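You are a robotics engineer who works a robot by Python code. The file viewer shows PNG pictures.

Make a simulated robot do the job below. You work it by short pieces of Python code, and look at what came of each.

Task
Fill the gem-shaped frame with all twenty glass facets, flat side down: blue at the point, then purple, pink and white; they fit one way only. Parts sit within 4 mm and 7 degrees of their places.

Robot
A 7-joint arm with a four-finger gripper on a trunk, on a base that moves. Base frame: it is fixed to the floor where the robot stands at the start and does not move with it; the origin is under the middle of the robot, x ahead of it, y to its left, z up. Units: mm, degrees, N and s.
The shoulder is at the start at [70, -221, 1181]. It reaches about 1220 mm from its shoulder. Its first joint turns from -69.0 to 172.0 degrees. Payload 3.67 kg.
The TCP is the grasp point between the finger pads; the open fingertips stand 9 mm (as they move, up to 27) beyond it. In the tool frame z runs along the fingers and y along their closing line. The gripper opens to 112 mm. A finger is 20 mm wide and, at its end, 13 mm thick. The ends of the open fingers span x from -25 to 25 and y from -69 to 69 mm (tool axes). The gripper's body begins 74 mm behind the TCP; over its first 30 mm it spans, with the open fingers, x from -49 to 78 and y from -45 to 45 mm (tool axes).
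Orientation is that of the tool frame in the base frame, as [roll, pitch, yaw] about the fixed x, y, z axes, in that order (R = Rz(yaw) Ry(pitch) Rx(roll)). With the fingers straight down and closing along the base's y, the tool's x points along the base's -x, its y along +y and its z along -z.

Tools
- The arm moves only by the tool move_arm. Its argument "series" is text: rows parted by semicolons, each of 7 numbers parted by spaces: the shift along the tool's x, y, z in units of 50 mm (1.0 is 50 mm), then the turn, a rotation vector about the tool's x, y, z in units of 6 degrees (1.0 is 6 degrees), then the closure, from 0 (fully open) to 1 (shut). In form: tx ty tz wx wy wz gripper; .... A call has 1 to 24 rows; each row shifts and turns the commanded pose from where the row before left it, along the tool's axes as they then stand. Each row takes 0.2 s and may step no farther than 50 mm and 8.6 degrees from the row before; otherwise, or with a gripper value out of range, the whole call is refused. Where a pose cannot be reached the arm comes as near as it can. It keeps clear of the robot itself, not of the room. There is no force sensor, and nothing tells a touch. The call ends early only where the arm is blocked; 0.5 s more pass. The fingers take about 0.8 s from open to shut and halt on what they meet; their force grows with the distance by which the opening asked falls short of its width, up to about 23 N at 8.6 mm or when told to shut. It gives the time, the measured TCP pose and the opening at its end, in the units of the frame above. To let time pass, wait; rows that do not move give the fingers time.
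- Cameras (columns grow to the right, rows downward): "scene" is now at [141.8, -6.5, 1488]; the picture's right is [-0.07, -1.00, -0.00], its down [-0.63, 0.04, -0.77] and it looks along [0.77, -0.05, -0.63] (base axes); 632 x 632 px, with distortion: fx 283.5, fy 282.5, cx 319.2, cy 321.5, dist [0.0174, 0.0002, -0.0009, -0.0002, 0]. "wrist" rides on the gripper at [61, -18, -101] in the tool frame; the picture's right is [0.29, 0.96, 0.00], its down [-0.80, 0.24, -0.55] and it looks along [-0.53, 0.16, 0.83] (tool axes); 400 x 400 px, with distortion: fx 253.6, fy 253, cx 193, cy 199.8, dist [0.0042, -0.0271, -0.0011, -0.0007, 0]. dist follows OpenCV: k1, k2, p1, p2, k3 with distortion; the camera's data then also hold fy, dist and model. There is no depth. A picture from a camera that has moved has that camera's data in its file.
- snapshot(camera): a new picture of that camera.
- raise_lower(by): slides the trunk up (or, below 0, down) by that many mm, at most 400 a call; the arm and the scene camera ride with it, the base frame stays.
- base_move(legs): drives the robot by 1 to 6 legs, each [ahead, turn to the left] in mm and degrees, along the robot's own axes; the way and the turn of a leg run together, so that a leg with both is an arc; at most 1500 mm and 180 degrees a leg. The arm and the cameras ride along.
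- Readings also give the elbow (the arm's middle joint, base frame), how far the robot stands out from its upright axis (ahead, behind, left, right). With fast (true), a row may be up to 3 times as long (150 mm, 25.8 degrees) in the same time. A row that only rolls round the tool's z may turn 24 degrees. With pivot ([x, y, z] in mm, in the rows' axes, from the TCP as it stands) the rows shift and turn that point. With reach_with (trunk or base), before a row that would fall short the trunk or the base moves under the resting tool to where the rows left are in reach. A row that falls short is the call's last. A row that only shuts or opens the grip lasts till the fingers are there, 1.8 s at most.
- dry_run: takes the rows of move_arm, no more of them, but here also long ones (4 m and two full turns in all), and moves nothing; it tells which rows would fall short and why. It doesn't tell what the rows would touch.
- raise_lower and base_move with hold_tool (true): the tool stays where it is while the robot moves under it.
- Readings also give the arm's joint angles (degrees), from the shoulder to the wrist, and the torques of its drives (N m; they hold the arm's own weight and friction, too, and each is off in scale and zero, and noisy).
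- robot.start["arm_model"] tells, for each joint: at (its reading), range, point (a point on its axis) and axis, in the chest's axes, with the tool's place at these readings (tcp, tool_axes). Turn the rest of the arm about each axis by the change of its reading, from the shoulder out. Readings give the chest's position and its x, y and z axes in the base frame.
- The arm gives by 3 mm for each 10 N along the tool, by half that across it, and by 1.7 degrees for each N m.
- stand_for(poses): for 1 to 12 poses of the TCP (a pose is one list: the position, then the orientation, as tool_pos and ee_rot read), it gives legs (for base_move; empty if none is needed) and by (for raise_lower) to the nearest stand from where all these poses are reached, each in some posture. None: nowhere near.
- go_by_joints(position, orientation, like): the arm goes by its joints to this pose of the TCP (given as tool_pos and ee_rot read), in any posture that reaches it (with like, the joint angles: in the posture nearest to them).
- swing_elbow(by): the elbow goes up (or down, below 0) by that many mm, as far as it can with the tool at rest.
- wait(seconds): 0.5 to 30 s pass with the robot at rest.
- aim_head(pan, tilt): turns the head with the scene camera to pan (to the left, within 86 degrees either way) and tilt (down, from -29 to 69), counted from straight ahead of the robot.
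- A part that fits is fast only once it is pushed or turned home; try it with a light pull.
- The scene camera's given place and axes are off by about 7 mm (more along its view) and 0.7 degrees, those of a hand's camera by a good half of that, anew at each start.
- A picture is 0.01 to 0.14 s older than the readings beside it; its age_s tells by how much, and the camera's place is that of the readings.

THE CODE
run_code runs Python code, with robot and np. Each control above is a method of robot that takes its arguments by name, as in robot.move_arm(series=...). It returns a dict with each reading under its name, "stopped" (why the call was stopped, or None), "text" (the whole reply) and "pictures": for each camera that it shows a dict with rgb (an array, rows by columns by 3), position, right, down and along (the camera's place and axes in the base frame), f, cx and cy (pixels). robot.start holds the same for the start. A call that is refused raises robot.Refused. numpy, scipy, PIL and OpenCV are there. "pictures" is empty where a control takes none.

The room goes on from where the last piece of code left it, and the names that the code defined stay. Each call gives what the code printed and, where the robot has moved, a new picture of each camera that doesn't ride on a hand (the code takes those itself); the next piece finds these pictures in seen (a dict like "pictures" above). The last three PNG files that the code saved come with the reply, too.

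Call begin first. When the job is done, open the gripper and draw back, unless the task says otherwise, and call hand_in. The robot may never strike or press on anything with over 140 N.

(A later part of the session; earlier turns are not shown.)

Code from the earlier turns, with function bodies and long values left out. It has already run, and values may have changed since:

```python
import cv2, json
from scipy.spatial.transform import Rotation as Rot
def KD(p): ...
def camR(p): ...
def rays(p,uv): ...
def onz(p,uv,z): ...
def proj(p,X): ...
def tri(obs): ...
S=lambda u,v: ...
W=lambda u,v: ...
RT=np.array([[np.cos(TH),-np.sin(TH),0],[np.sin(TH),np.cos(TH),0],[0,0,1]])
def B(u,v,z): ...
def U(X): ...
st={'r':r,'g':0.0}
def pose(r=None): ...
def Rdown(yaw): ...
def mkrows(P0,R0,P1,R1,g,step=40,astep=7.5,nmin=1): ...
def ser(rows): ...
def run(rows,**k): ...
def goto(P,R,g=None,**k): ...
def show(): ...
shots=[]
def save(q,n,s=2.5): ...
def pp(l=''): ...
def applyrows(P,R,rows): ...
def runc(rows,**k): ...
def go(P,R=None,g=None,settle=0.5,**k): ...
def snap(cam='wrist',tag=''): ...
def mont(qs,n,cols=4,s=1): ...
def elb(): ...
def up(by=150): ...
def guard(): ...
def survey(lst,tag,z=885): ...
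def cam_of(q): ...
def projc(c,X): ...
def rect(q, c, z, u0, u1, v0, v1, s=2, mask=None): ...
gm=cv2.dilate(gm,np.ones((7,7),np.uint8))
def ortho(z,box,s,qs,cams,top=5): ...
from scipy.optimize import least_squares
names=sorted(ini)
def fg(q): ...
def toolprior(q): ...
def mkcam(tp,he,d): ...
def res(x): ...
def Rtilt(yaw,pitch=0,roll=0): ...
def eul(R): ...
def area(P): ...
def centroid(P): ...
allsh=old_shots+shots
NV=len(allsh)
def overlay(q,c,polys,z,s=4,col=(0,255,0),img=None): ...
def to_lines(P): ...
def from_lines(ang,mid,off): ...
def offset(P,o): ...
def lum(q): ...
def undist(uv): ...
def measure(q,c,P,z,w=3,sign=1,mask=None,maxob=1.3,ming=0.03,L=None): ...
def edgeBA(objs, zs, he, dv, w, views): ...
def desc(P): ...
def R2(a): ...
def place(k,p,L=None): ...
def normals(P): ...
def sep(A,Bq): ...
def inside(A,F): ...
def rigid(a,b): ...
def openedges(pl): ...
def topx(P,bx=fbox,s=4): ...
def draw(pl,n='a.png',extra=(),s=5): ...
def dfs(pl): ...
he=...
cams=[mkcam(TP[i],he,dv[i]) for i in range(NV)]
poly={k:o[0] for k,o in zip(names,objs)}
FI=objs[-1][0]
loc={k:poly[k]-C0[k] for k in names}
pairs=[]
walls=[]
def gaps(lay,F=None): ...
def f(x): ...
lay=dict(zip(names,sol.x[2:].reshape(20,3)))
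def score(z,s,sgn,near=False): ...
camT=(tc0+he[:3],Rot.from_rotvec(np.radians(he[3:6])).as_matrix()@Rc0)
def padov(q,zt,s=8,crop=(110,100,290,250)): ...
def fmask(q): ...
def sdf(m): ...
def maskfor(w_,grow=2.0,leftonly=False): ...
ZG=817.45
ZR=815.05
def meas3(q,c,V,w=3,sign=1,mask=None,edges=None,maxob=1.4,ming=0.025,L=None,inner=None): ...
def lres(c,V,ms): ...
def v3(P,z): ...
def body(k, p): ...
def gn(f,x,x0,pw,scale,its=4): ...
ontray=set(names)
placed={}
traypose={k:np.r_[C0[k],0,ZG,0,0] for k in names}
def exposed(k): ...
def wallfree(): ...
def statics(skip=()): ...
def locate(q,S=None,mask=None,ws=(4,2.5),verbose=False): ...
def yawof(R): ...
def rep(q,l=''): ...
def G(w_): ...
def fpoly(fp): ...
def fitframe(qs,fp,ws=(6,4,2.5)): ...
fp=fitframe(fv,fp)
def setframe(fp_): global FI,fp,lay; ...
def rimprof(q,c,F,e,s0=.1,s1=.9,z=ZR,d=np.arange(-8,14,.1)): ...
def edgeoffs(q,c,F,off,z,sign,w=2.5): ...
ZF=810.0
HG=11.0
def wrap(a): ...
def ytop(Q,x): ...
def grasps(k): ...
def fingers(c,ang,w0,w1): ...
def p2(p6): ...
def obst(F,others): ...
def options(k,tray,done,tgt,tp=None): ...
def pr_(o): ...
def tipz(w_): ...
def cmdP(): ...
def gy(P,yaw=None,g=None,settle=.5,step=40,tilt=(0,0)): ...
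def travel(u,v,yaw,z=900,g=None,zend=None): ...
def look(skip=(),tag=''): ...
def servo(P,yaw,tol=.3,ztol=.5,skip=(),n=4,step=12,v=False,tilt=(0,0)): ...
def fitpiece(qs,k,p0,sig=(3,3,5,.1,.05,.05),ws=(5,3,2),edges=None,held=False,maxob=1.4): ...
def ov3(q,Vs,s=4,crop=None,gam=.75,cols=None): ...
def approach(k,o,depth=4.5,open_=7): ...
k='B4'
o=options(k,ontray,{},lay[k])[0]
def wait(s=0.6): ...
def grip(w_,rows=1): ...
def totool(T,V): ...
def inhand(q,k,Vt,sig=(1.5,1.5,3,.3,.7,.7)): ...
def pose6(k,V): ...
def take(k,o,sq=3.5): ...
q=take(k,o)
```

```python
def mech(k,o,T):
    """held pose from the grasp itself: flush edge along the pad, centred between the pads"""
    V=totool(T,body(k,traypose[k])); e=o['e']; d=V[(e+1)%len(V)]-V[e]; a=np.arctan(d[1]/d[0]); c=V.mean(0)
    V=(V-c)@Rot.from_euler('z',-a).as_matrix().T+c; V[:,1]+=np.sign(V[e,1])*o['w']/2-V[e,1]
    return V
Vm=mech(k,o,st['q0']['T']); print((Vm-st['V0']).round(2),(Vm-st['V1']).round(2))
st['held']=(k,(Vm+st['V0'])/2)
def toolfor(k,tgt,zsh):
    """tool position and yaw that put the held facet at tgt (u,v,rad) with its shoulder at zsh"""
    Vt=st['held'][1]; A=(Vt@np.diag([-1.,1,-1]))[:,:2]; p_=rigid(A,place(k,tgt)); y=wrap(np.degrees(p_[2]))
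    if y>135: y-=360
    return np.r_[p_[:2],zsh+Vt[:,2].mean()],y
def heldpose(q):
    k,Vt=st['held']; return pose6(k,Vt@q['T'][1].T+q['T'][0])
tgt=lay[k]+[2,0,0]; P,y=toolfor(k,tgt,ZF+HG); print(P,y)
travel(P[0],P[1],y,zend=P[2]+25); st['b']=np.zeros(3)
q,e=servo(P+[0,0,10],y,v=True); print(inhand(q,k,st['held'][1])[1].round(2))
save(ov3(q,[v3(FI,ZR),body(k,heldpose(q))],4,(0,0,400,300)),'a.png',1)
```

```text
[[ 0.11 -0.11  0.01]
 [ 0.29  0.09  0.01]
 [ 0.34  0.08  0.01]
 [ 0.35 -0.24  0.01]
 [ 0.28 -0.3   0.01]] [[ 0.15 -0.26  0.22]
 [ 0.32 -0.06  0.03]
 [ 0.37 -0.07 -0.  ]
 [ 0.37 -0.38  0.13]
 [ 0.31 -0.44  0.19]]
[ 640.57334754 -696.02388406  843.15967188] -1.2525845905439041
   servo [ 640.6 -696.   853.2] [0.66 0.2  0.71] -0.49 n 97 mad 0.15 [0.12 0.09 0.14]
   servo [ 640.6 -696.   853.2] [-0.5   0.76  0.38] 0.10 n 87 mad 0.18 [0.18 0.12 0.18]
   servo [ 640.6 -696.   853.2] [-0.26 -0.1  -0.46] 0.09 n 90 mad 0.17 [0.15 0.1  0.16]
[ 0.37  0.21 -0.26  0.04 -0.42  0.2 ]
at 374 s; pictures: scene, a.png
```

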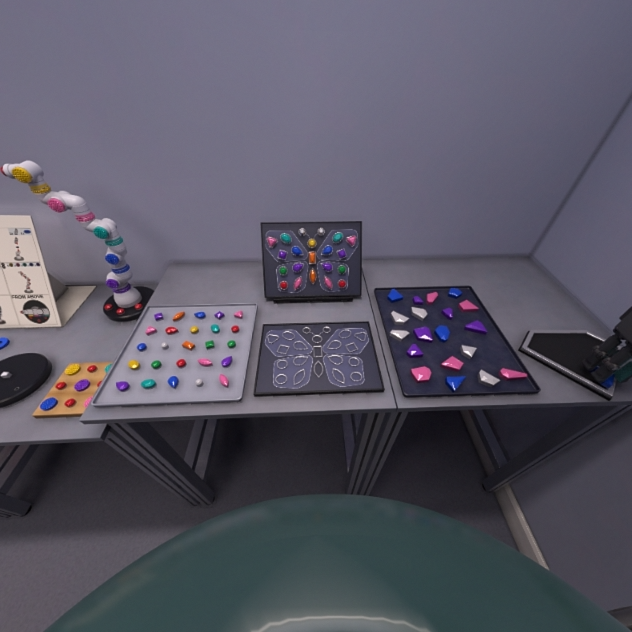

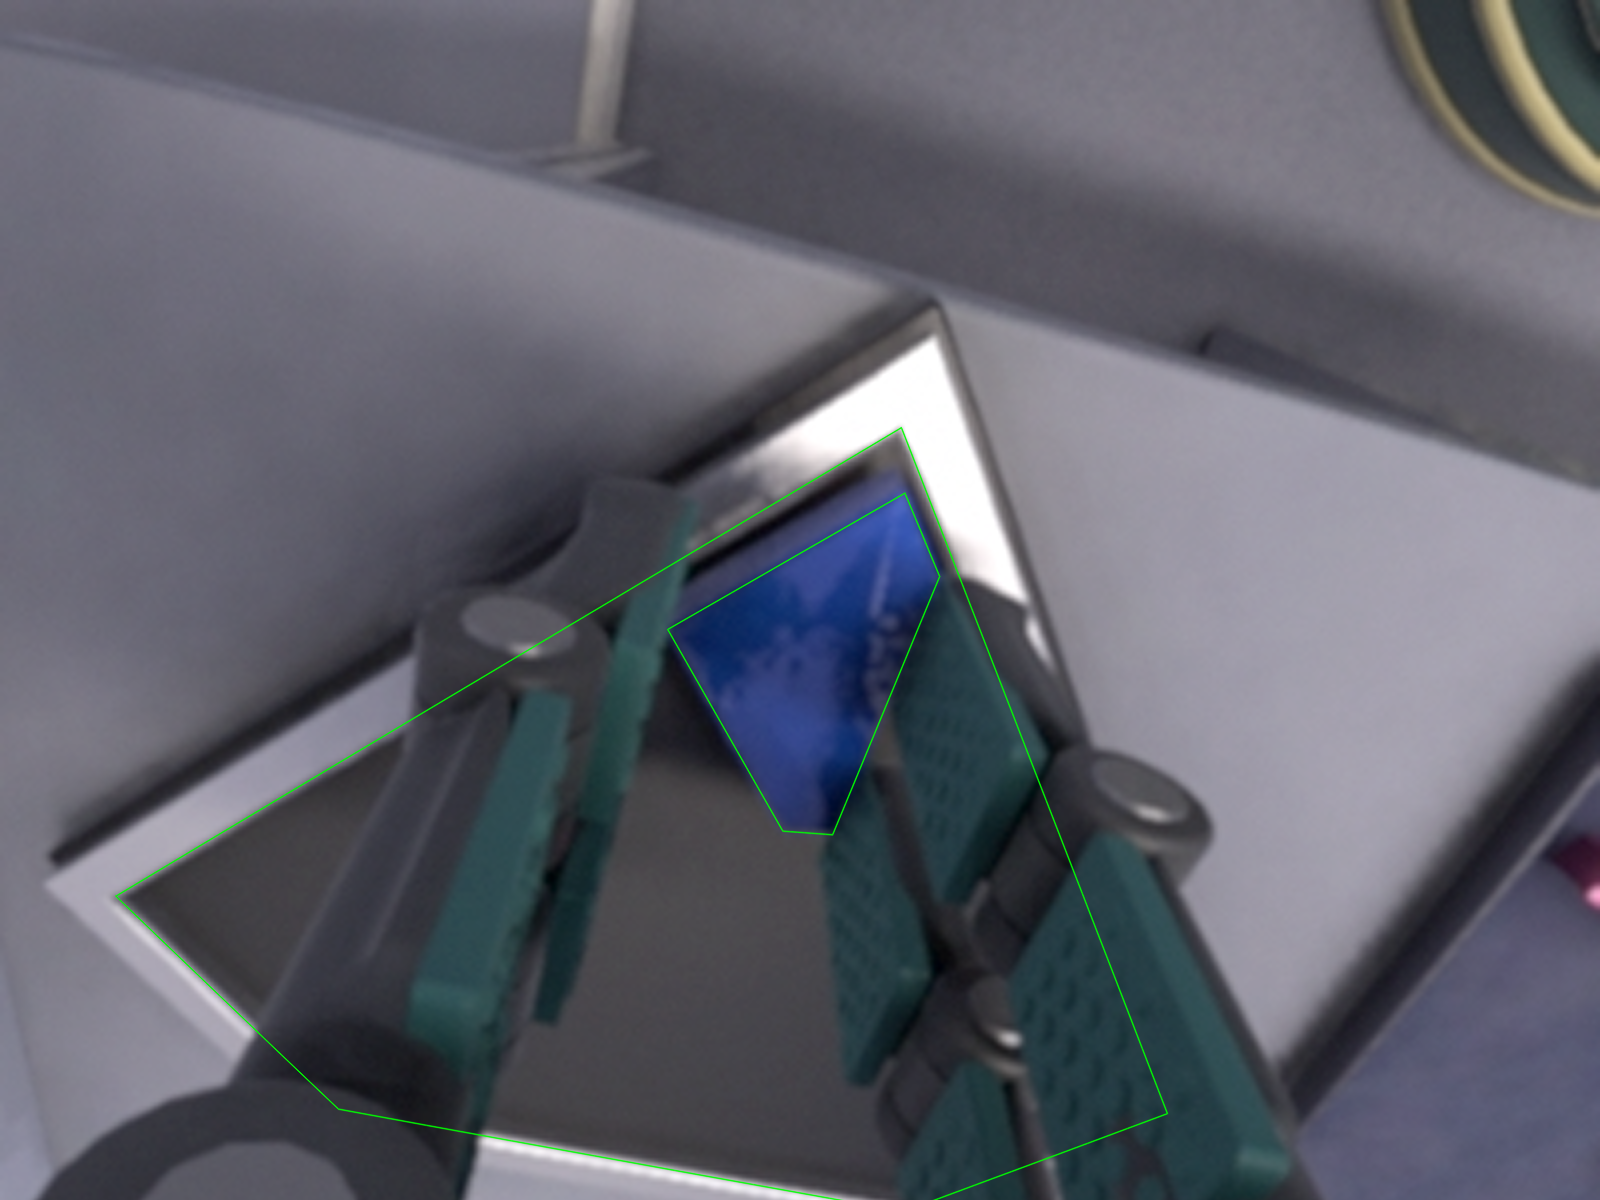

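```python
q,e=servo(P+[0,0,4],y,v=True,step=5,n=2)
q,e=servo(P+[0,0,.7],y,v=True,step=4,n=2)
Pc=cmdP()
for du in (-1,-2,-2.7,-3.4):
    gy(Pc+[du,0,0]); q=look(); hp=heldpose(q); print(du,(hp[:2]-lay[k][:2]).round(2),round(hp[3],2),'read',U(pose()[0]).round(1),'slip',inhand(q,k,st['held'][1])[1].round(2),q['fit'][:2])
save(ov3(q,[v3(FI,ZR),body(k,heldpose(q))],4,(0,0,400,300)),'a.png',1)
```

```text
servo [ 640.6 -696.   847.2] [-0.86 -0.81 -1.44] 0.15 n 55 mad 0.11 [0.14 0.09 0.16]
   servo [ 640.6 -696.   847.2] [-1.04 -0.08  0.33] 0.10 n 50 mad 0.08 [0.34 0.21 0.33]
   servo [ 640.6 -696.   843.9] [-0.24  0.57 -0.01] 0.12 n 56 mad 0.12 [0.15 0.1  0.17]
   servo [ 640.6 -696.   843.9] [ 0.   -0.44 -0.06] 0.11 n 58 mad 0.09 [0.12 0.08 0.15]
-1 [ 1.92 -0.29] 821.65 read [ 640.2 -697.1  843.7] slip [ 0.03  0.03 -0.09  0.2  -0.32 -0.15] (58, np.float64(0.10653743217347103))
-2 [-0.11  0.36] 821.74 read [ 638.7 -695.6  843.8] slip [ 0.28  0.01  0.44 -0.    0.05 -0.02] (52, np.float64(0.10373334574019617))
-2.7 [-0.12  0.3 ] 821.7 read [ 638.7 -695.6  843.7] slip [ 0.29  0.02  0.37 -0.04  0.08  0.05] (52, np.float64(0.0853256296016878))
-3.4 [-0.51 -0.07] 821.75 read [ 638.  -696.7  843.1] slip [ 0.37  0.08  0.35 -0.03  0.05  0.06] (50, np.float64(0.10067986322374636))
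at 382 s; pictures: scene, a.png
```

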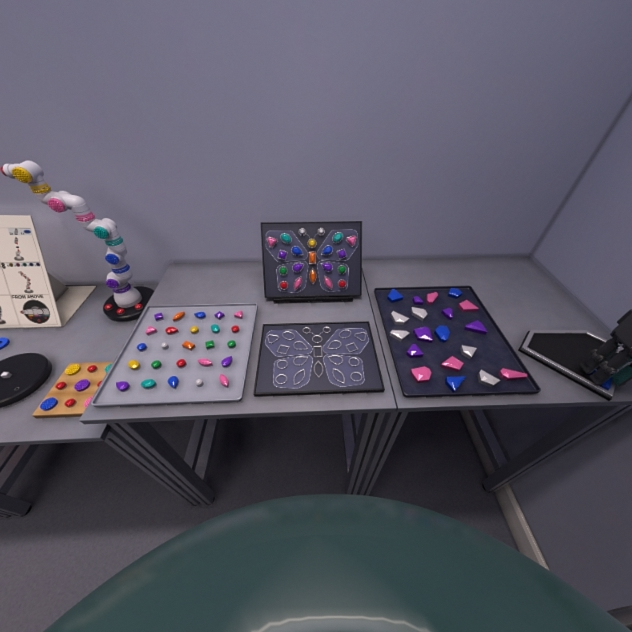

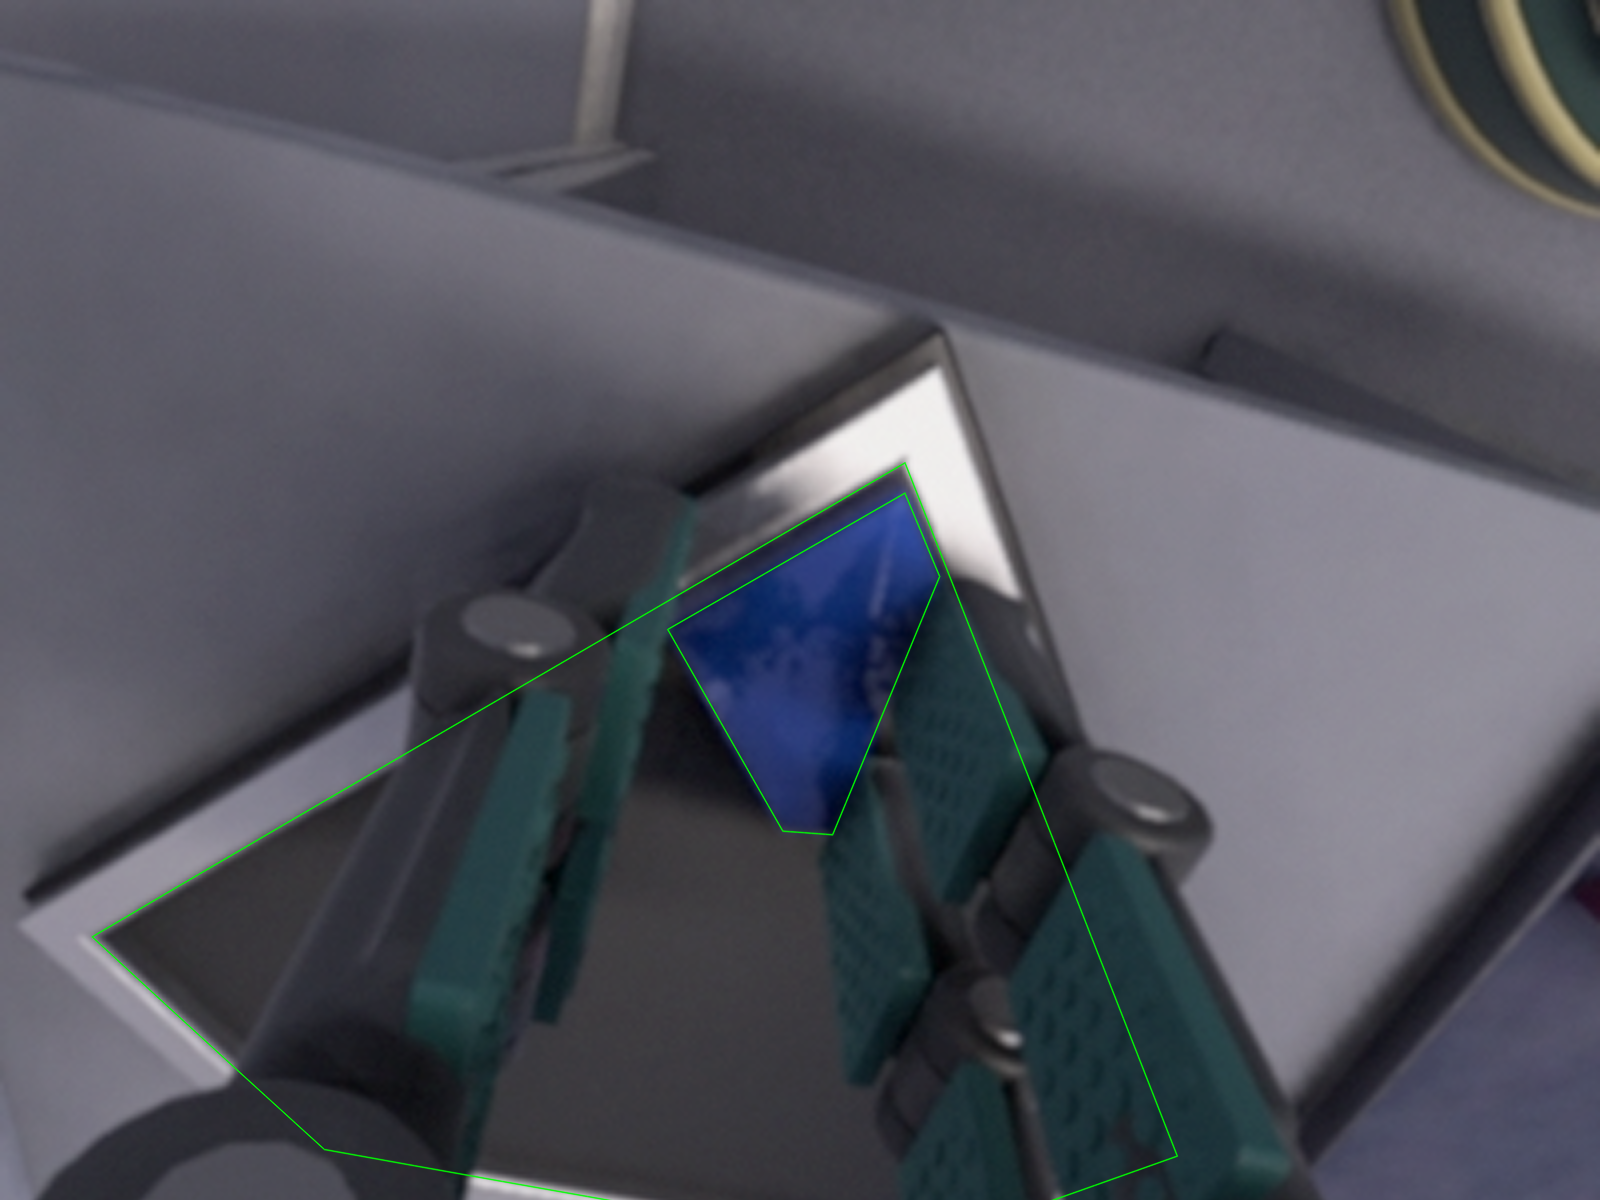

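```python
for du in (-4.3,-5.0):
    gy(Pc+[du,0,0]); q=look(); hp=heldpose(q); print(du,(hp[:2]-lay[k][:2]).round(2),round(hp[3],2),'read',U(pose()[0]).round(1),'slip',inhand(q,k,st['held'][1])[1].round(2),q['fit'][:2])
def release(k,o,extra=5):
    q=look(); hp=heldpose(q); grip(o['w']+extra); st['held']=None; st['hp']=hp
    q=snap(); q['c']=None; st['qr']=q
    P=cmdP(); gy(P+[0,0,10],step=5,settle=0); gy([P[0],P[1],890],step=20)
    hp=hp.copy(); hp[3]=ZF+HG; hp[4:]=0; placed[k]=hp
release(k,o)
def views(lst,z=885):
    qs=[]
    for u,v,y in lst:
        travel(u,v,y,z=z,g=0.0); qs.append(snap(tag='view'))
    return qs
qs=views([(650,-690,0),(690,-630,0),(680,-650,-90),(640,-690,-160)])
fp1=fitframe(qs,fp,ws=(3,2.5)); print(fp1-fp)
x,r,sd_=fitpiece(qs,k,placed[k],sig=(3,3,5,3,3,3)); print(x.round(2),(x[:2]-lay[k][:2]).round(2),wrap(x[2]-np.degrees(lay[k][2])).round(2),len(r),np.median(abs(r)),sd_.round(2))
mont([ov3(q,[v3(FI,ZR),body(k,x)],2) for q in qs],'a.png',cols=2)
```

```text
-4.3 [ 0.   -0.38] 821.41 read [ 637.9 -696.6  843.2] slip [ 0.36  0.04  0.4  -0.05  0.02  0.16] (51, np.float64(0.11164775409428894))
-5.0 [-0.51 -0.13] 821.76 read [ 637.7 -696.6  843.4] slip [ 0.45  0.04  0.3  -0.08 -0.04  0.27] (50, np.float64(0.09942013686179345))
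frame [-29.65  -6.62  -2.8  814.84] [0.09 0.13 0.04 0.13] 953 0.16
[-0.29137984 -0.37093937 -0.06896836]
[ 630.06 -691.78  146.31  822.03    0.17   -0.57] [-0.67 -0.37] 0.22 259 0.16474774688043314 [0.07 0.04 0.16 0.15 0.67 0.49]
at 398 s; pictures: scene, a.png
```

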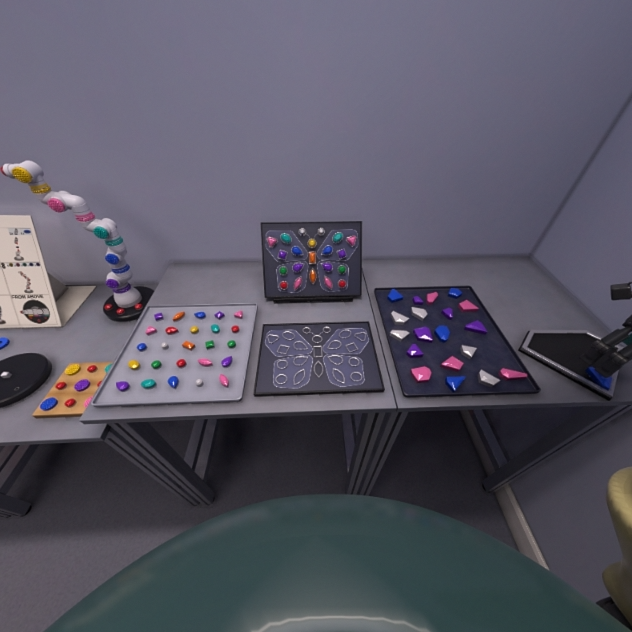

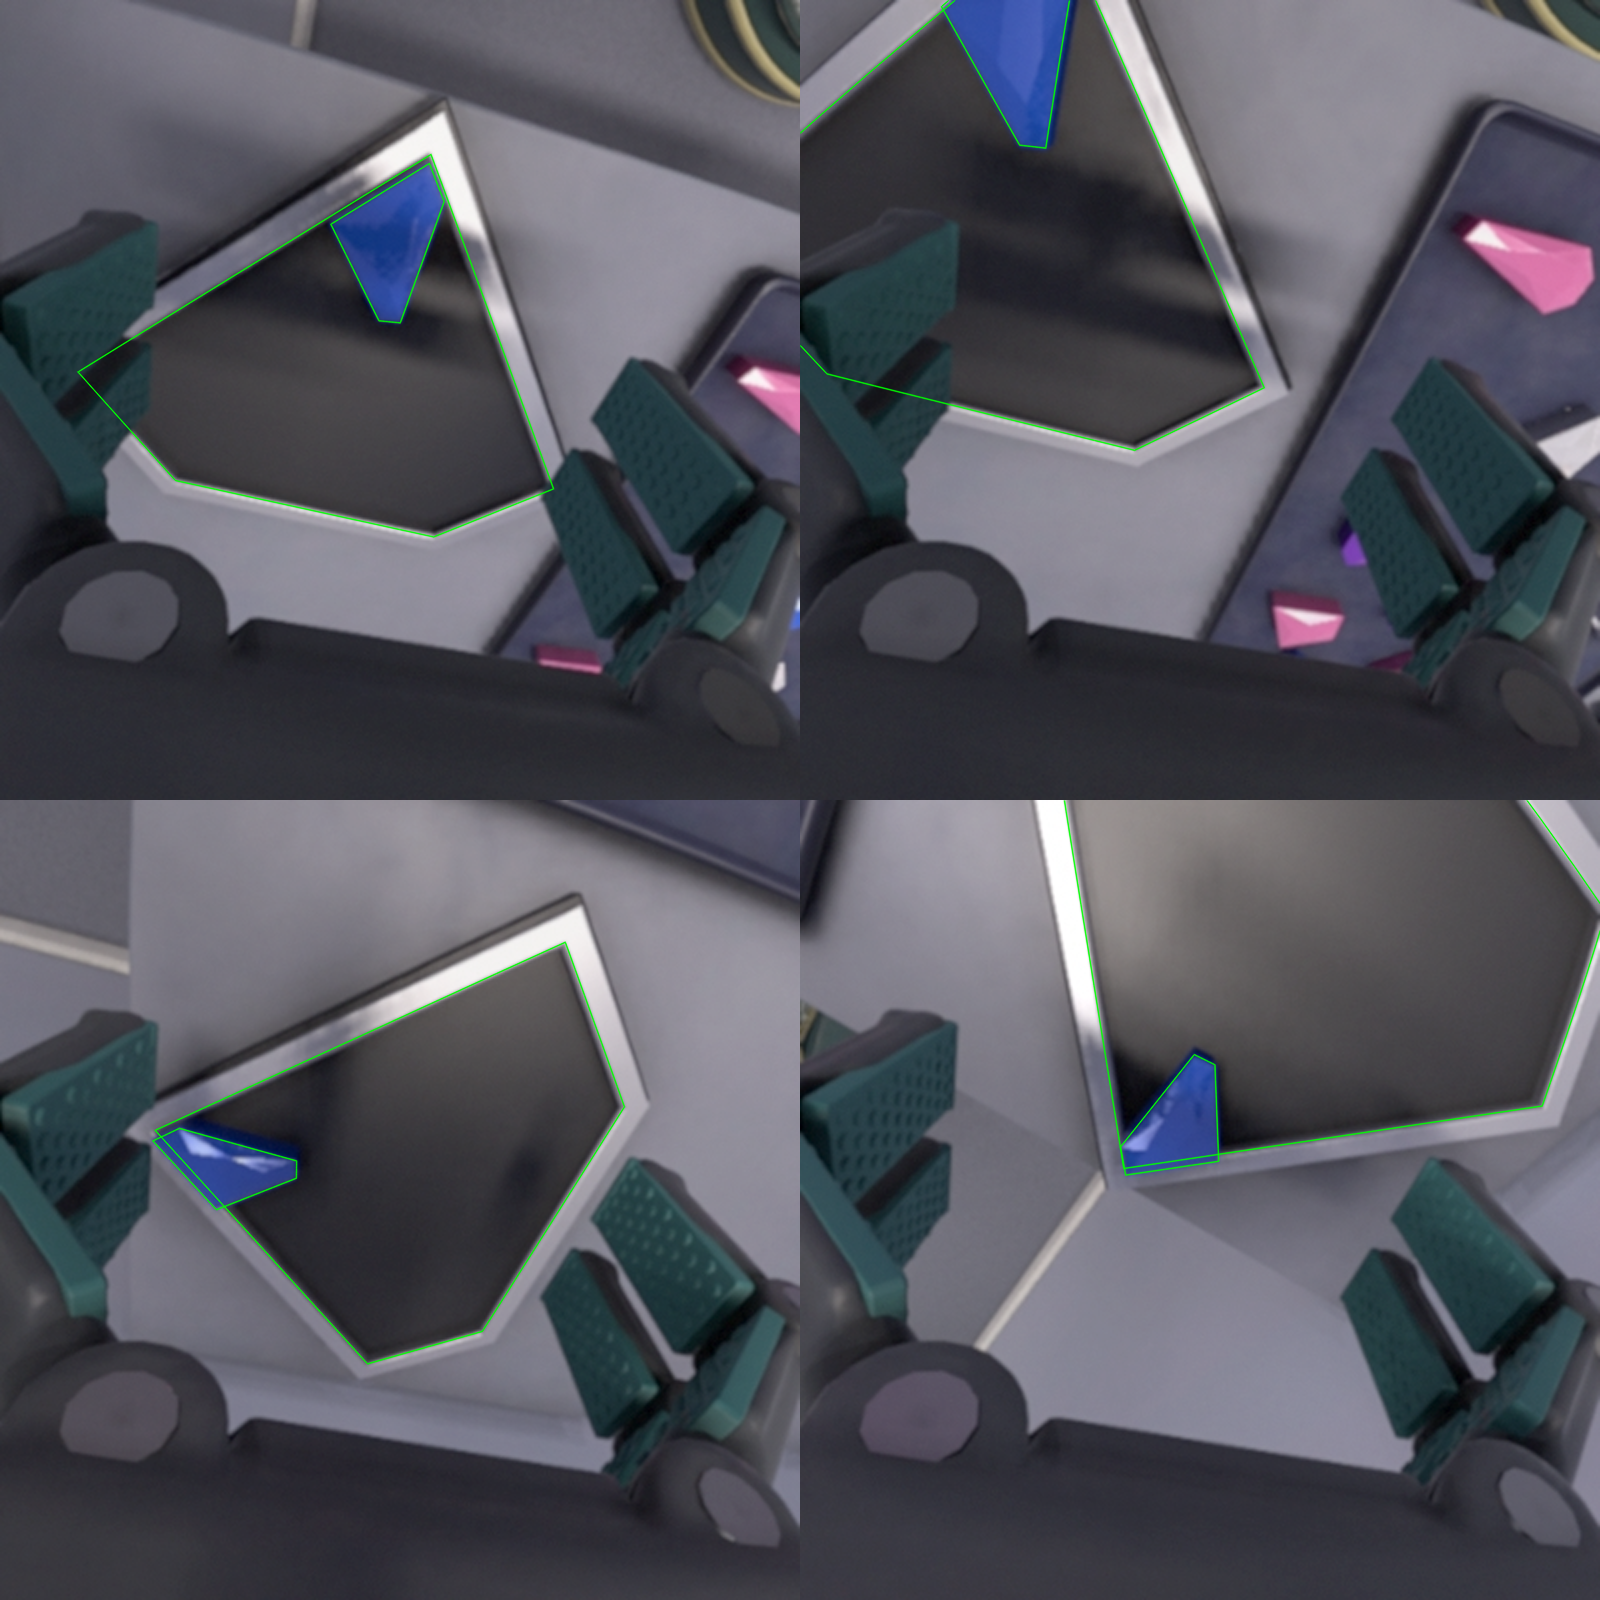

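```python
placed[k]=np.r_[x[:3],x[3],0,0]; setframe((fp+fp1)/2)
def Lk(q,col):
    key='L'+col
    if key not in q:
        a=q['rgb'].astype(np.float32)/255; r_,g_,b_=a[...,0],a[...,1],a[...,2]
        ch={'B':b_-np.maximum(r_,g_)*1.0,'V':np.minimum(r_*1.6,b_)-g_*1.1,'P':r_-g_,'W':0*r_}[col]
        q[key]=lum(q)*(1 if col=='W' else .35)+np.maximum(ch,-0.0)
    return q[key]
for col in 'BVPW':
    R_={True:[],False:[]}
    for i in range(0,NV,2):
        q=allsh[i]; c=cams[i]
        for j in names:
            if j[0]!=col: continue
            V=v3(poly[j],ZG); nn=normals(poly[j])
            for m in meas3(q,c,V,2.5,1,gm,L=Lk(q,col)):
                e=m[0]; ob=(c[0][:2]-poly[j][e])@nn[e]/(c[0][2]-ZG); r_=lres(c,V,[m]); R_[bool(ob>0.05)].append(np.median(r_))
    print(col,[(kk,np.mean(v).round(2),np.std(v).round(2)) for kk,v in R_.items()])
travel(800,-420,0,g=G(40),zend=865); P0=np.array([800,-420,865.])
seq=[(0,0,0),(0,0,-2),(0,0,-4),(0,0,-6),(0,0,-7),(0,0,-8),(.4,0,-8),(.8,0,-8),(1.2,0,-8),(1.2,.4,-8),(1.2,.8,-8),(1.2,1.2,-8),(0,0,0),(0,0,-8),(0,0,0),(0,0,-8),(0,0,0),(0,0,-8)]
for d in seq:
    gy(P0+d,step=2); q=look(); e1=q['T'][0]-P0-d; wait(1); q=look(); print(d,e1.round(2),(q['T'][0]-P0-d).round(2),'%.2f'%yawof(q['T'][1]),st['r']['t'])
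```

```text
B [(True, np.float64(0.19), np.float64(0.19)), (False, np.float64(0.04), np.float64(0.11))]
V [(True, np.float64(0.17), np.float64(0.23)), (False, np.float64(0.0), np.float64(0.12))]
P [(True, np.float64(0.16), np.float64(0.18)), (False, np.float64(0.09), np.float64(0.1))]
W [(True, np.float64(0.01), np.float64(0.11)), (False, np.float64(0.0), np.float64(0.09))]
(0, 0, 0) [-0.92  1.01 -1.19] [-0.94  1.01 -1.23] -0.41 407.1
(0, 0, -2) [-0.8   0.62 -1.25] [-0.8   0.62 -1.22] -0.40 409.2
(0, 0, -4) [-0.63  0.35 -0.57] [-0.65  0.38 -0.53] -0.42 411.2
(0, 0, -6) [-1.53  1.04 -0.48] [-1.5   0.98 -0.51] -0.40 413.4
(0, 0, -7) [-1.25  0.41 -0.6 ] [-1.25  0.44 -0.64] -0.41 415.4
(0, 0, -8) [-1.08  0.5  -0.57] [-1.07  0.53 -0.61] -0.41 417.6
(0.4, 0, -8) [-1.46  0.54 -0.61] [-1.47  0.53 -0.6 ] -0.41 419.3
(0.8, 0, -8) [-0.69  0.21  0.09] [-0.71  0.22  0.12] -0.41 421.2
(1.2, 0, -8) [-1.11  0.23  0.12] [-0.61  0.35 -0.75] -0.40 423.0
(1.2, 0.4, -8) [-0.62 -0.06 -0.75] [-0.63 -0.05 -0.73] -0.40 424.8
(1.2, 0.8, -8) [-0.45  0.32 -1.02] [-0.44  0.28 -1.01] -0.40 426.7
(1.2, 1.2, -8) [-0.26  0.63 -0.28] [-0.28  0.58 -0.32] -0.40 428.7
(0, 0, 0) [-1.16  0.54 -0.4 ] [-1.2   0.57 -0.42] -0.42 431.7
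(0, 0, -8) [-0.13  0.63 -0.72] [-0.16  0.62 -0.71] -0.40 434.6
(0, 0, 0) [-0.16  0.78 -0.98] [-0.21  0.78 -0.95] -0.41 437.3
(0, 0, -8) [-0.39  0.28 -0.84] [-0.4   0.32 -0.86] -0.40 440.0
(0, 0, 0) [-0.67  0.37 -0.33] [-0.69  0.35 -0.36] -0.42 442.5
(0, 0, -8) [0.03 1.22 0.04] [0.05 1.16 0.04] -0.40 445.1
at 445 s; pictures: scene
```

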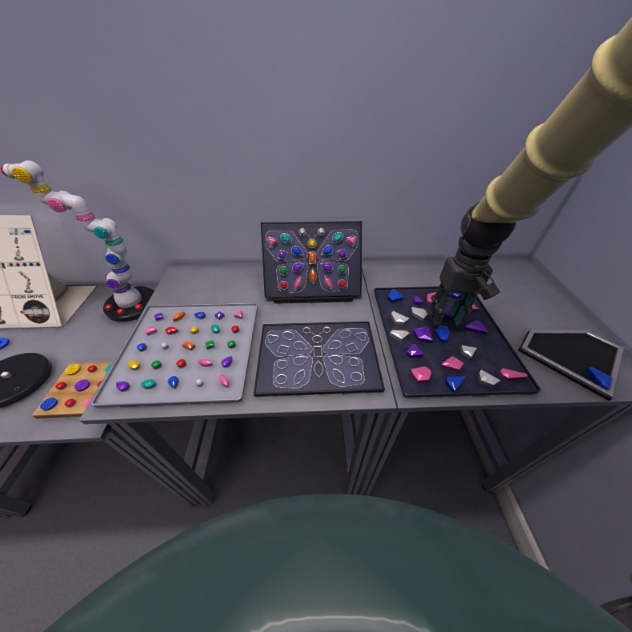

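```python
def trunk(dz,settle=.5):
    r=robot.raise_lower(by=float(dz)); st['r']=r
    if r['stopped']: print('STOPPED',r['stopped'])
    st['C']=(st['C'][0]+[0,0,dz],st['C'][1]); wait(settle)
q=look(); T0=q['T'][0].copy(); s_=0
for dz in (-2,-3,-1,-.5,6.5,-7,7,-7,7):
    trunk(dz); s_+=dz; q=look(); print(dz,(q['T'][0]-T0-[0,0,s_]).round(2),st['r']['t'],st['r']['trunk travel left (down, up)'])
trunk(-5)
for d in ((1,0,0),(0,1,0),(-1,-1,0)):
    gy(cmdP()+d); q=look(); print(d,(q['T'][0]-cmdP()).round(2),st['r']['trunk travel left (down, up)'])
```

```text
-2 [-0.43 -0.36  0.03] 446.3 [-487.0, 353.0]
-3 [ 0.03 -0.24 -0.11] 447.6 [-484.0, 356.0]
-1 [-0.38 -0.56  0.01] 448.9 [-483.0, 357.0]
-0.5 [-0.38 -0.55  0.49] 449.9 [-482.0, 358.0]
6.5 [-0.15 -0.52 -0.49] 451.2 [-489.0, 351.0]
-7 [-0.06  0.14  0.09] 452.4 [-482.0, 358.0]
7 [-0.28 -0.33 -0.42] 453.6 [-489.0, 351.0]
-7 [-0.09  0.13 -0.17] 455.0 [-482.0, 358.0]
7 [-0.23 -0.53  0.37] 456.3 [-489.0, 351.0]
(1, 0, 0) [0.22 0.38 0.03] [-484.0, 356.0]
(0, 1, 0) [-0.22  0.49  0.54] [-484.0, 356.0]
(-1, -1, 0) [-0.05  1.18  0.24] [-484.0, 356.0]
at 461 s; pictures: scene
```

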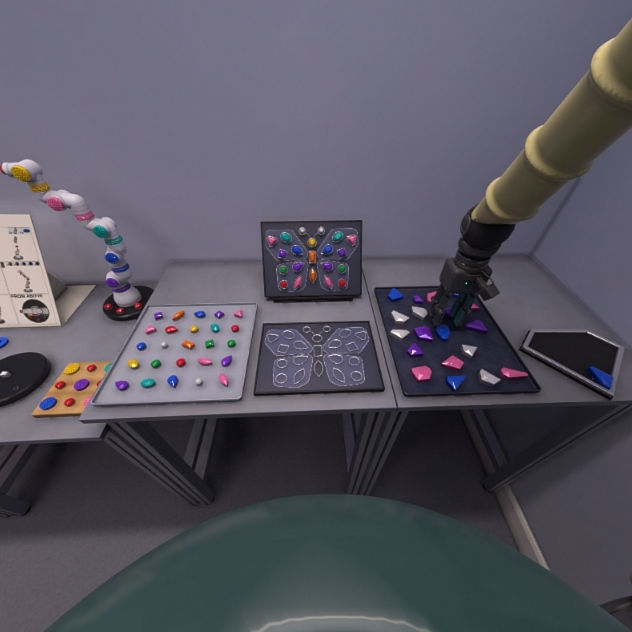

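```python
qs=shots[-13:]
def shift(a,b,m):
    a=cv2.GaussianBlur(a,(0,0),1);b=cv2.GaussianBlur(b,(0,0),1); gy_,gx_=np.gradient(a); s=m>0
    A=np.c_[gx_[s],gy_[s],a[s],np.ones(s.sum())]; return -np.linalg.lstsq(A,(b-a)[s],rcond=None)[0][:2]
mi=cv2.erode(maskfor(40,0),np.ones((5,5),np.uint8)); mi[290:]=0; mo=1-cv2.dilate(maskfor(40,0),np.ones((15,15),np.uint8))
for a,b in zip(qs[:-1],qs[1:]):
    print(shift(lum(a),lum(b),mi).round(2),shift(lum(a),lum(b),mo).round(2),U(b['tool'][0]).round(1),b['T'][0].round(2),(b['T'][0]-toolprior(b)[0]).round(2),b['j'],b['fit'][:2])
```

```text
[-0.01  0.  ] [0.75 1.85] [ 800.7 -419.4  854.6] [ 799.63 -419.19  855.06] [-0.25 -0.04  0.68] [149.7, 6.8, -6.0, 117.9, -5.8, -31.4, -4.2] (594, np.float64(0.09379728676983096))
[0.01 0.03] [0.92 1.72] [ 800.3 -419.4  851. ] [ 800.09 -419.07  851.92] [-0.12 -0.36  1.  ] [149.8, 7.0, -5.8, 117.8, -6.2, -31.6, -4.3] (589, np.float64(0.0994281388738337))
[-0.01  0.  ] [0.44 1.33] [ 799.7 -419.3  850. ] [ 799.67 -419.4   851.04] [ 0.22 -0.13  0.42] [149.8, 7.0, -5.9, 117.9, -6.2, -31.5, -4.3] (584, np.float64(0.1123593359104641))
[ 0. -0.] [ 0.   -0.01] [ 799.7 -419.3  850. ] [ 799.67 -419.39  851.02] [ 0.17 -0.11  0.38] [149.8, 7.0, -5.9, 117.9, -6.2, -31.5, -4.3] (584, np.float64(0.1029848204213581))
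[ 0.   -0.02] [-1.22 -2.48] [ 800.  -420.1  856.2] [ 799.91 -419.35  856.54] [0.04 0.65 0.38] [150.0, 7.0, -5.9, 117.8, -6.1, -31.7, -4.4] (594, np.float64(0.09888368631669878))
[0.01 0.04] [1.16 2.47] [ 799.5 -418.4  850.7] [ 799.99 -418.69  850.12] [ 0.36 -0.67 -0.58] [149.8, 6.9, -5.9, 117.9, -6.0, -31.5, -4.5] (596, np.float64(0.11608244793954366))
[ 0.01 -0.04] [-1.2  -2.17] [ 800.  -419.2  856.2] [ 799.78 -419.16  856.61] [-0.11  0.4   0.31] [150.1, 6.9, -5.9, 117.9, -5.9, -31.8, -4.5] (594, np.float64(0.09232210471081989))
[-0.01  0.04] [1.36 2.37] [ 800.6 -419.5  849. ] [ 799.96 -418.71  849.86] [-0.05  0.53  0.51] [149.8, 6.8, -5.9, 117.9, -5.8, -31.6, -4.6] (595, np.float64(0.10303582867811681))
[ 0.01 -0.03] [-1.31 -2.36] [ 800.6 -419.6  857.5] [ 799.82 -419.36  857.4 ] [-0.18  0.39 -0.15] [150.2, 6.8, -6.0, 117.8, -5.8, -31.9, -4.6] (597, np.float64(0.1003294816919139))
[-0.01  0.01] [1.84 1.78] [ 801.  -419.9  851.3] [ 801.22 -419.62  852.03] [ 0.18 -0.05  0.67] [149.6, 6.9, -5.9, 117.7, -5.8, -31.5, -4.6] (596, np.float64(0.10274152102170478))
[ 0.01 -0.01] [-1.97 -0.28] [ 801.1 -419.   852.6] [ 800.78 -418.51  852.54] [ 0.51  0.33 -0.02] [149.7, 6.8, -5.9, 117.8, -5.8, -31.5, -4.6] (593, np.float64(0.09505126278099557))
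[-0.01  0.02] [-0.1   1.31] [ 800.6 -418.5  851.4] [ 799.95 -418.82  852.24] [-0.69 -0.01  0.76] [149.7, 6.8, -5.9, 117.9, -5.8, -31.4, -4.6] (589, np.float64(0.10883089826395766))
at 461 s; pictures: none, as the robot has not moved
```

```python
from scipy.optimize import linprog, minimize
ZS=821.9; WO=1.15
def tipz(w_): return float(np.interp(w_,[0,15,30,40,50,60,112],[25.7,26.1,25.9,25.4,24.6,23.3,9]))
def pedges(k): return exposed(k)+([e for (a,e,w_) in walls if a==k] if k[0]!='W' else [])
def statics(skip=()):
    S=[(v3(FI,ZR),-1,None,'F')]+[(body(k,traypose[k]),1,None,k) for k in ontray if k not in skip]
    S+=[(body(k,p_),1,pedges(k),k) for k,p_ in placed.items() if k not in skip]
    return S
def measp(q,c,V,k,w_,mask,edges=None,maxob=1.4):
    if k=='F': return meas3(q,c,V,w_,-1,mask,edges)
    if k[0]=='W': return meas3(q,c,V,w_,1,mask,edges,maxob=maxob)
    nn=normals(V[:,:2]); ob=((c[0][:2]-V[:,:2])*nn).sum(1)/(c[0][2]-V[:,2]); ed=list(range(len(V)) if edges is None else edges)
    return meas3(q,c,V,w_,1,mask,[e for e in ed if ob[e]<=.05],maxob=maxob,L=Lk(q,k[0]))+meas3(q,c,V,w_,1,mask,[e for e in ed if ob[e]>.05],maxob=maxob)
def locate(q,S=None,mask=None,ws=(4,2.5)):
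    S=statics() if S is None else S; mask=maskfor(q['w']) if mask is None else mask
    tp=toolprior(q); d=np.zeros(6); pw=np.array([1/.5]*3+[1/.04]*3)
    for w_ in ws:
        c=mkcam(tp,he,d); M=[(V,measp(q,c,V,k,w_,mask,ed),k) for V,sg,ed,k in S]; M=[m for m in M if m[1]]
        if not M: sd_=np.ones(6); r=np.zeros(0); break
        def f(x):
            c=mkcam(tp,he,x); return np.concatenate([lres(c,V,ms)*(.25 if k=='F' else 1) for V,ms,k in M])
        d,r,sd_=gn(f,d,np.zeros(6),pw,0.15*w_,3)
    q['T']=(tp[0]+d[:3],Rot.from_rotvec(np.radians(d[3:])).as_matrix()@tp[1]); q['c']=mkcam(tp,he,d); q['fit']=(len(r),float(np.median(abs(r)).round(2)) if len(r) else 0,sd_[:3].round(2))
    q['np']={k:sum(len(m[1]) for m in ms) for V,ms,k in M}; q['d']=d
    return q['T']
def fitpiece(qs,k,p0,sig=(3,3,5,.1,.05,.05),ws=(5,3,2),edges=None,held=False,maxob=1.4):
    qs=qs if isinstance(qs,list) else [qs]; x=np.array(p0,float)
    for w_ in ws:
        M=[(q['c'],measp(q,q['c'],body(k,x),k,w_,maskfor(q['w'],1.5,held),edges,maxob)) for q in qs]
        if not any(m[1] for m in M): return x,np.zeros(0),np.array(sig,float)
        x,r,sd_=gn(lambda x:np.concatenate([lres(c,body(k,x),m) for c,m in M]),x,np.array(p0,float),1/np.array(sig),.15*w_,3)
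    return x,r,sd_
def pgaps(k,p_,others=None):
    """gaps at both ends of every edge of k that meets a wall or a placed facet"""
    others=placed if others is None else others
    P=place(k,p_); n=normals(P); FW=offset(FI,-WO); nF=normals(FW); dF=(FW*nF).sum(1); g=[];lab=[]
    for a,e,j,f in pairs:
        if a==k and j in others:
            Q=place(j,p2(others[j])); m=(n[e]-normals(Q)[f]); m/=np.linalg.norm(m)
            g+=[(Q[f]-P[(e+1)%len(P)])@m,(Q[(f+1)%len(Q)]-P[e])@m]; lab+=[j,j]
    for a,e,w_ in walls:
        if a==k: g+=[dF[w_]-nF[w_]@P[e],dF[w_]-nF[w_]@P[(e+1)%len(P)]]; lab+=['w%d'%w_]*2
    return np.array(g),lab
def target(k,g0=.45,gw=.25):
    _,lab=pgaps(k,lay[k]); want=np.array([gw if l[0]=='w' else g0 for l in lab])
    def f(x):
        d=pgaps(k,x)[0]-want; return np.r_[np.where(d<0,3*d,d),(x-lay[k])*[.15,.15,12]]
    t=least_squares(f,lay[k]).x
    g=pgaps(k,t)[0]; J=np.array([(pgaps(k,t+np.eye(3)[i]*1e-4)[0]-g)/1e-4 for i in range(3)]).T; best=None
    for r_ in (0,.3,.6,1,1.5,2,2.5,3):
        for a in np.radians(np.arange(0,360,5)):
            d=np.array([np.cos(a),np.sin(a),0])*r_; s=min((g+J@d).min(),1.3)-.06*r_
            if best is None or s>best[0]: best=(s,d)
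    return t,t+best[1]
def fmtg(k,p_):
    g,lab=pgaps(k,p_); return ' '.join('%s:%.2f/%.2f'%(lab[i],g[i],g[i+1]) for i in range(0,len(g),2))
def refit(qs,new=None,ws=(4,2.5,2)):
    global ZS
    ks=list(placed); n=len(qs); tps=[toolprior(q) for q in qs]; o_=7+3*len(ks)
    x0=np.r_[fp,ZS,0,0,0,np.concatenate([placed[k][:3] for k in ks]),np.zeros(6*n)]; x=x0.copy()
    pw=np.r_[1/.3,1/.3,1/.1,1/.08,np.array([1/1.5,1/3,1/3])*(1 if new else 100),np.concatenate([[1/3,1/3,1/5] if k==new else [1/.3,1/.3,1/.5] for k in ks]),np.tile([1/.45]*3+[1/.04]*3,n)]
    def P6(x,i): return np.r_[x[7+3*i:10+3*i],x[3],0,0]+(np.r_[0,0,0,x[4:7]] if ks[i]==new else 0)
    TV={k:body(k,traypose[k]) for k in ontray}
    for w_ in ws:
        M=[]
        for i,q in enumerate(qs):
            c=mkcam(tps[i],he,x[o_+6*i:o_+6*i+6]); mk=maskfor(q['w'])
            m={'F':measp(q,c,v3(fpoly(x[:3]),ZR),'F',w_,mk)}
            for j,k in enumerate(ks): m[k]=measp(q,c,body(k,P6(x,j)),k,w_ if k==new else min(w_,2.5),mk,pedges(k))
            for k in TV: m[k]=measp(q,c,TV[k],k,w_,mk)
            M.append({k:v for k,v in m.items() if v})
        def f(x):
            Vs={'F':v3(fpoly(x[:3]),ZR),**TV,**{k:body(k,P6(x,j)) for j,k in enumerate(ks)}}; r=[]
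            for i,m in enumerate(M):
                c=mkcam(tps[i],he,x[o_+6*i:o_+6*i+6]); r+=[lres(c,Vs[k],ms)*(.3 if k=='F' else 1) for k,ms in m.items()]
            return np.concatenate(r)
        x,r,sd_=gn(f,x,x0,pw,.15*w_,2)
    for i,q in enumerate(qs): q['c']=mkcam(tps[i],he,x[o_+6*i:o_+6*i+6])
    mv={k:(x-x0)[7+3*j:10+3*j].round(2).tolist() for j,k in enumerate(ks) if abs((x-x0)[7+3*j:9+3*j]).max()>.25 or k==new}
    print('refit n',len(r),'mad %.2f'%np.median(abs(r)),'frame',(x-x0)[:3].round(2),'ZS %.2f'%x[3],'new z/tilt',x[4:7].round(2),sd_[4:7].round(2),'moved',mv)
    setframe(x[:3]); ZS=x[3]
    for j,k in enumerate(ks): placed[k]=np.r_[x[7+3*j:10+3*j],ZS,0,0]
    if new: print(new,'off nominal',(placed[new][:2]-lay[new][:2]).round(2),'%.2f deg'%wrap(placed[new][2]-np.degrees(lay[new][2])),fmtg(new,p2(placed[new])))
    return x[4:7]
def pick(k,o=None,depth=3.9):
    t,en=target(k)
    o=o or options(k,ontray,{j:p2(v) for j,v in placed.items()},t)[0]; pr_(o); st['o']=o
    approach(k,o,depth); q=take(k,o); Vm=mech(k,o,st['q0']['T'])
    print('mech-img',(Vm-st['V0']).mean(0).round(2),(Vm-st['V1']).mean(0).round(2))
    st['Vm']=Vm; st['held']=(k,(2*Vm+st['V0']+st['V1'])/4)
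    save(np.hstack([ov3(x_,[st['held'][1]@x_['T'][1].T+x_['T'][0]],5,(125,100,275,250)) for x_ in (st['q0'],q)]),'h.png',1)
refit(qs=[q for q in shots if q['tag']=='view'][-4:],new='B4')
k='B5'; t,en=target(k); print((t-lay[k]).round(2),fmtg(k,t),(en-t).round(2),fmtg(k,en))
pick(k)
```

```text
refit n 1270 mad 0.10 frame [-0.16 -0.12  0.02] ZS 821.90 new z/tilt [ 0.22 -0.19 -0.59] [0.2  0.45 0.36] moved {'B4': [0.03, 0.09, -0.04]}
B4 off nominal [-0.34  0.01] 0.19 deg w0:0.09/0.27 w1:0.17/0.28
[-0.52 -0.34  0.  ] B4:0.44/0.54 w0:0.24/0.33 [2.82 1.03 0.  ] B4:1.53/1.63 w0:1.31/1.39
   B5 e 1 pad w 27.9 m 16.0 pm 4.0 span 34.0 off 11.8 cl 5.7 tin -25.8 h 14.0 y0 132.9 y1 40.9 sc 8.8
B5 moved [-0.02 -0.03 -0.01] 96 0.07
at grasp [-0.23  0.11  0.83] (279, 0.09, array([0.03, 0.03, 0.06]))
closed w 27.9 of 27.9 shift [-0.93 -0.73 -0.08] 91 0.12 [0.07 0.06 0.18]
lifted w 27.9 slip [-0.11  0.18 -0.02 -0.18 -0.31 -0.44] 79 0.22 [0.14 0.09 0.25 0.27 0.64 0.55] shoulder z in tool 23.18
mech-img [ 0.09  0.14 -0.04] [ 0.29  0.19 -0.23]
at 478 s; pictures: scene, h.png
```

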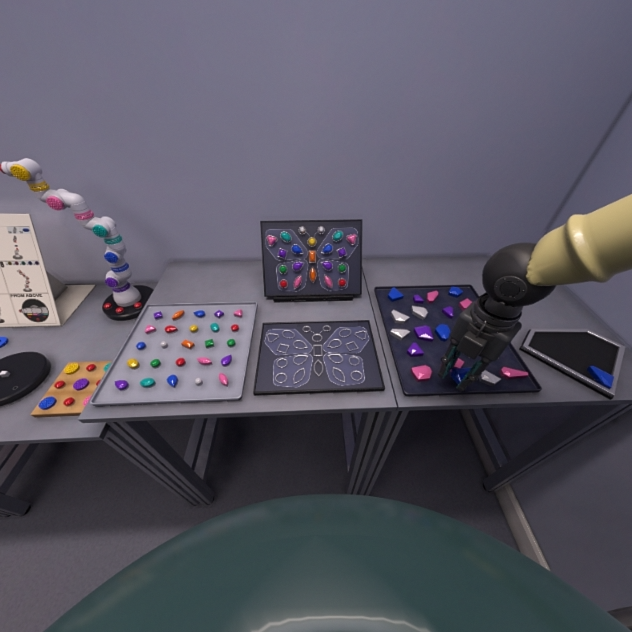

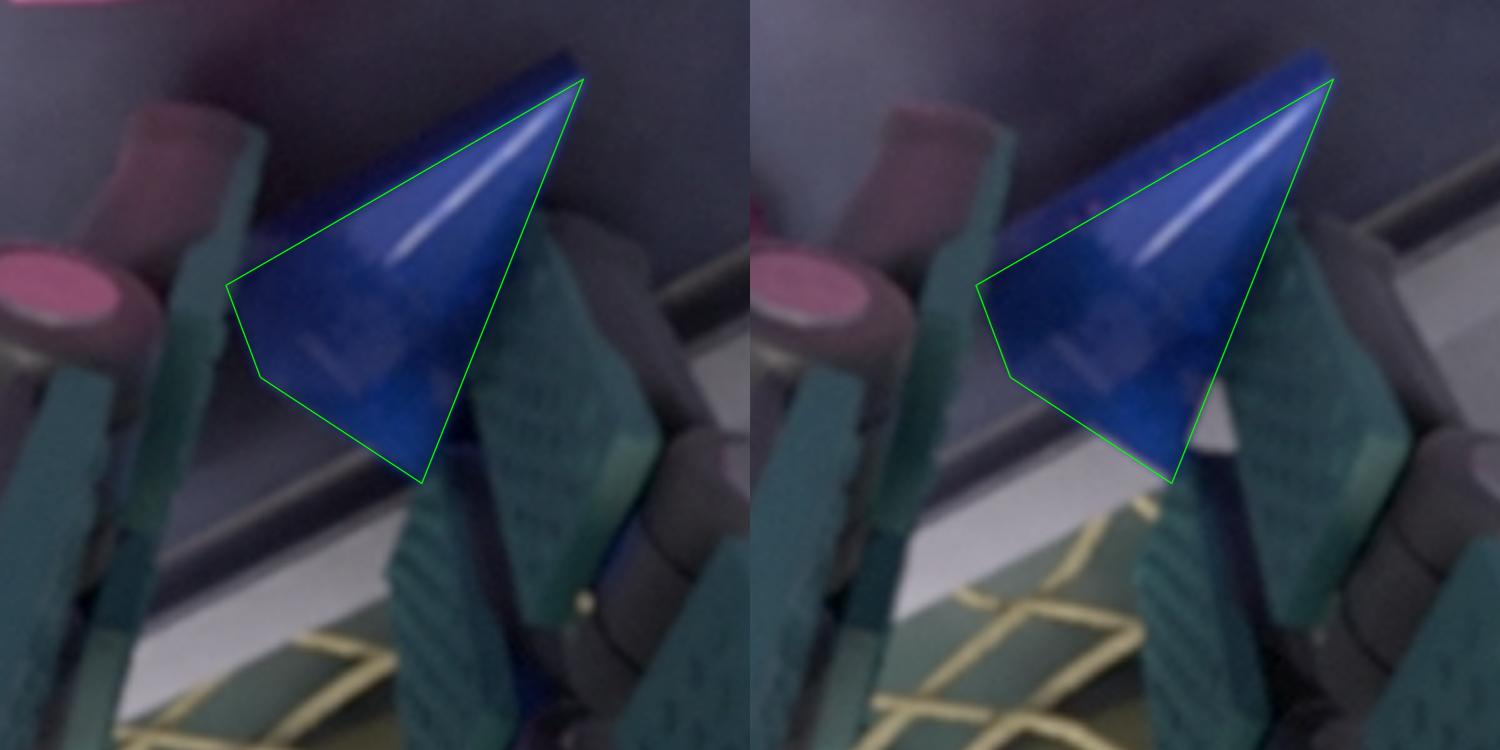

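```python
print([(q['T'][0]-U(q['C'][0])).round(2).tolist() for q in shots[-7:] if 'T' in q], st['r']['joint angles'],elb())
def servo(P,yaw,tol=.3,ztol=.5,skip=(),n=4,step=12,v=False,tilt=(0,0),zlo=None):
    """st['b'] is a running mean of (command - seen); landings scatter, so it is averaged, not chased"""
    P=np.array(P,float)
    for i in range(n):
        C=P+st['b']
        if np.linalg.norm(C-cmdP())<1.0 and i>0: gy(C+[0,0,1.6],yaw+st['by'],settle=0,tilt=tilt)
        gy(C,yaw+st['by'],step=step,tilt=tilt); q=look(skip); e=q['T'][0]-P; ey=wrap(yawof(q['T'][1])-yaw)
        if v: print('   servo',P.round(1),e.round(2),'%.2f'%ey,'n %d mad %.2f'%q['fit'][:2],q['fit'][2])
        if np.linalg.norm(e)>4: raise RuntimeError('servo error %s'%e)
        st['nb']=st.get('nb',0)+1; gain=max(1/st['nb'],.35); st['b']=st['b']-e*gain
        if abs(ey)>.15: st['by']-=ey*.9
        if np.linalg.norm(e[:2])<tol and (-(zlo or ztol)<e[2]<ztol) and abs(ey)<.3: break
    return q,e
def hover(k,v=True):
    t,en=target(k); st['t'],st['en']=t,en; o=st['o']
    print('target',(t-lay[k])[:2].round(2),fmtg(k,t),'| entry',(en-t)[:2].round(2),fmtg(k,en))
    P,y=toolfor(k,en,ZS); travel(P[0],P[1],y,zend=P[2]+28); st['b']=np.zeros(3); st['nb']=0; st['by']=0
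    q,e=servo(P+[0,0,16],y,tol=.8,ztol=1,n=2,v=v)
    V2,d,r,sd_=inhand(q,k,st['held'][1]); print('slip',d.round(2),len(r),q['np'],'w',q['w'])
    return q
def shot(q,k=None,n='a.png',s=4,crop=(0,0,400,300)):
    Vs=[v3(FI,ZR)]+[body(j,p_) for j,p_ in placed.items()]; cols=[(0,255,0)]*len(Vs)
    if k and st.get('held'): Vs.append(body(k,heldpose(q))); cols.append((255,255,0))
    save(ov3(q,Vs,s,crop,cols=cols),n,1)
q=hover(k); shot(q,k)
```

```text
[[-0.03, 1.17, -0.74], [-0.63, 1.46, 0.82], [-0.66, 1.79, 1.7], [-0.88, 1.86, 2.38], [-1.07, 1.95, 3.09], [-1.87, 1.23, 3.21], [-1.01, 1.3, -0.56]] [163.1, 31.2, 6.7, 141.7, -58.0, -38.1, -84.5] [ 389. -587. 1453.]
target [-0.52 -0.34] B4:0.44/0.54 w0:0.24/0.33 | entry [2.82 1.03] B4:1.53/1.63 w0:1.31/1.39
STOPPED stopped in row 8: the arm was blocked; the commanded pose is now the measured one
Traceback (most recent call last):
  File "code40", line 23, in travel
    gy([(P[0]+u)/2 if P[1]>-560 else u,-540 if P[1]>-560 else -620,z],yaw,g=g,settle=0,step=35)
    ~~^^^^^^^^^^^^^^^^^^^^^^^^^^^^^^^^^^^^^^^^^^^^^^^^^^^^^^^^^^^^^^^^^^^^^^^^^^^^^^^^^^^^^^^^^
  File "code40", line 15, in gy
    e=go(RT@(P0+(P-P0)*i/n),Rr,g=g,settle=settle if i==n else 0,step=step)
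  File "code9", line 22, in go
    runc(mkrows(P0,R0,np.array(P,float),R,st['g'],**k))
    ~~~~^^^^^^^^^^^^^^^^^^^^^^^^^^^^^^^^^^^^^^^^^^^^^^^
  File "code9", line 16, in runc
    print('STOPPED',r['stopped']); st['C']=pose(); raise RuntimeError('stopped: '+str(r['stopped']))
                                                   ^^^^^^^^^^^^^^^^^^^^^^^^^^^^^^^^^^^^^^^^^^^^^^^^^
RuntimeError: stopped: stopped in row 8: the arm was blocked; the commanded pose is now the measured one
at 481 s; pictures: scene
```

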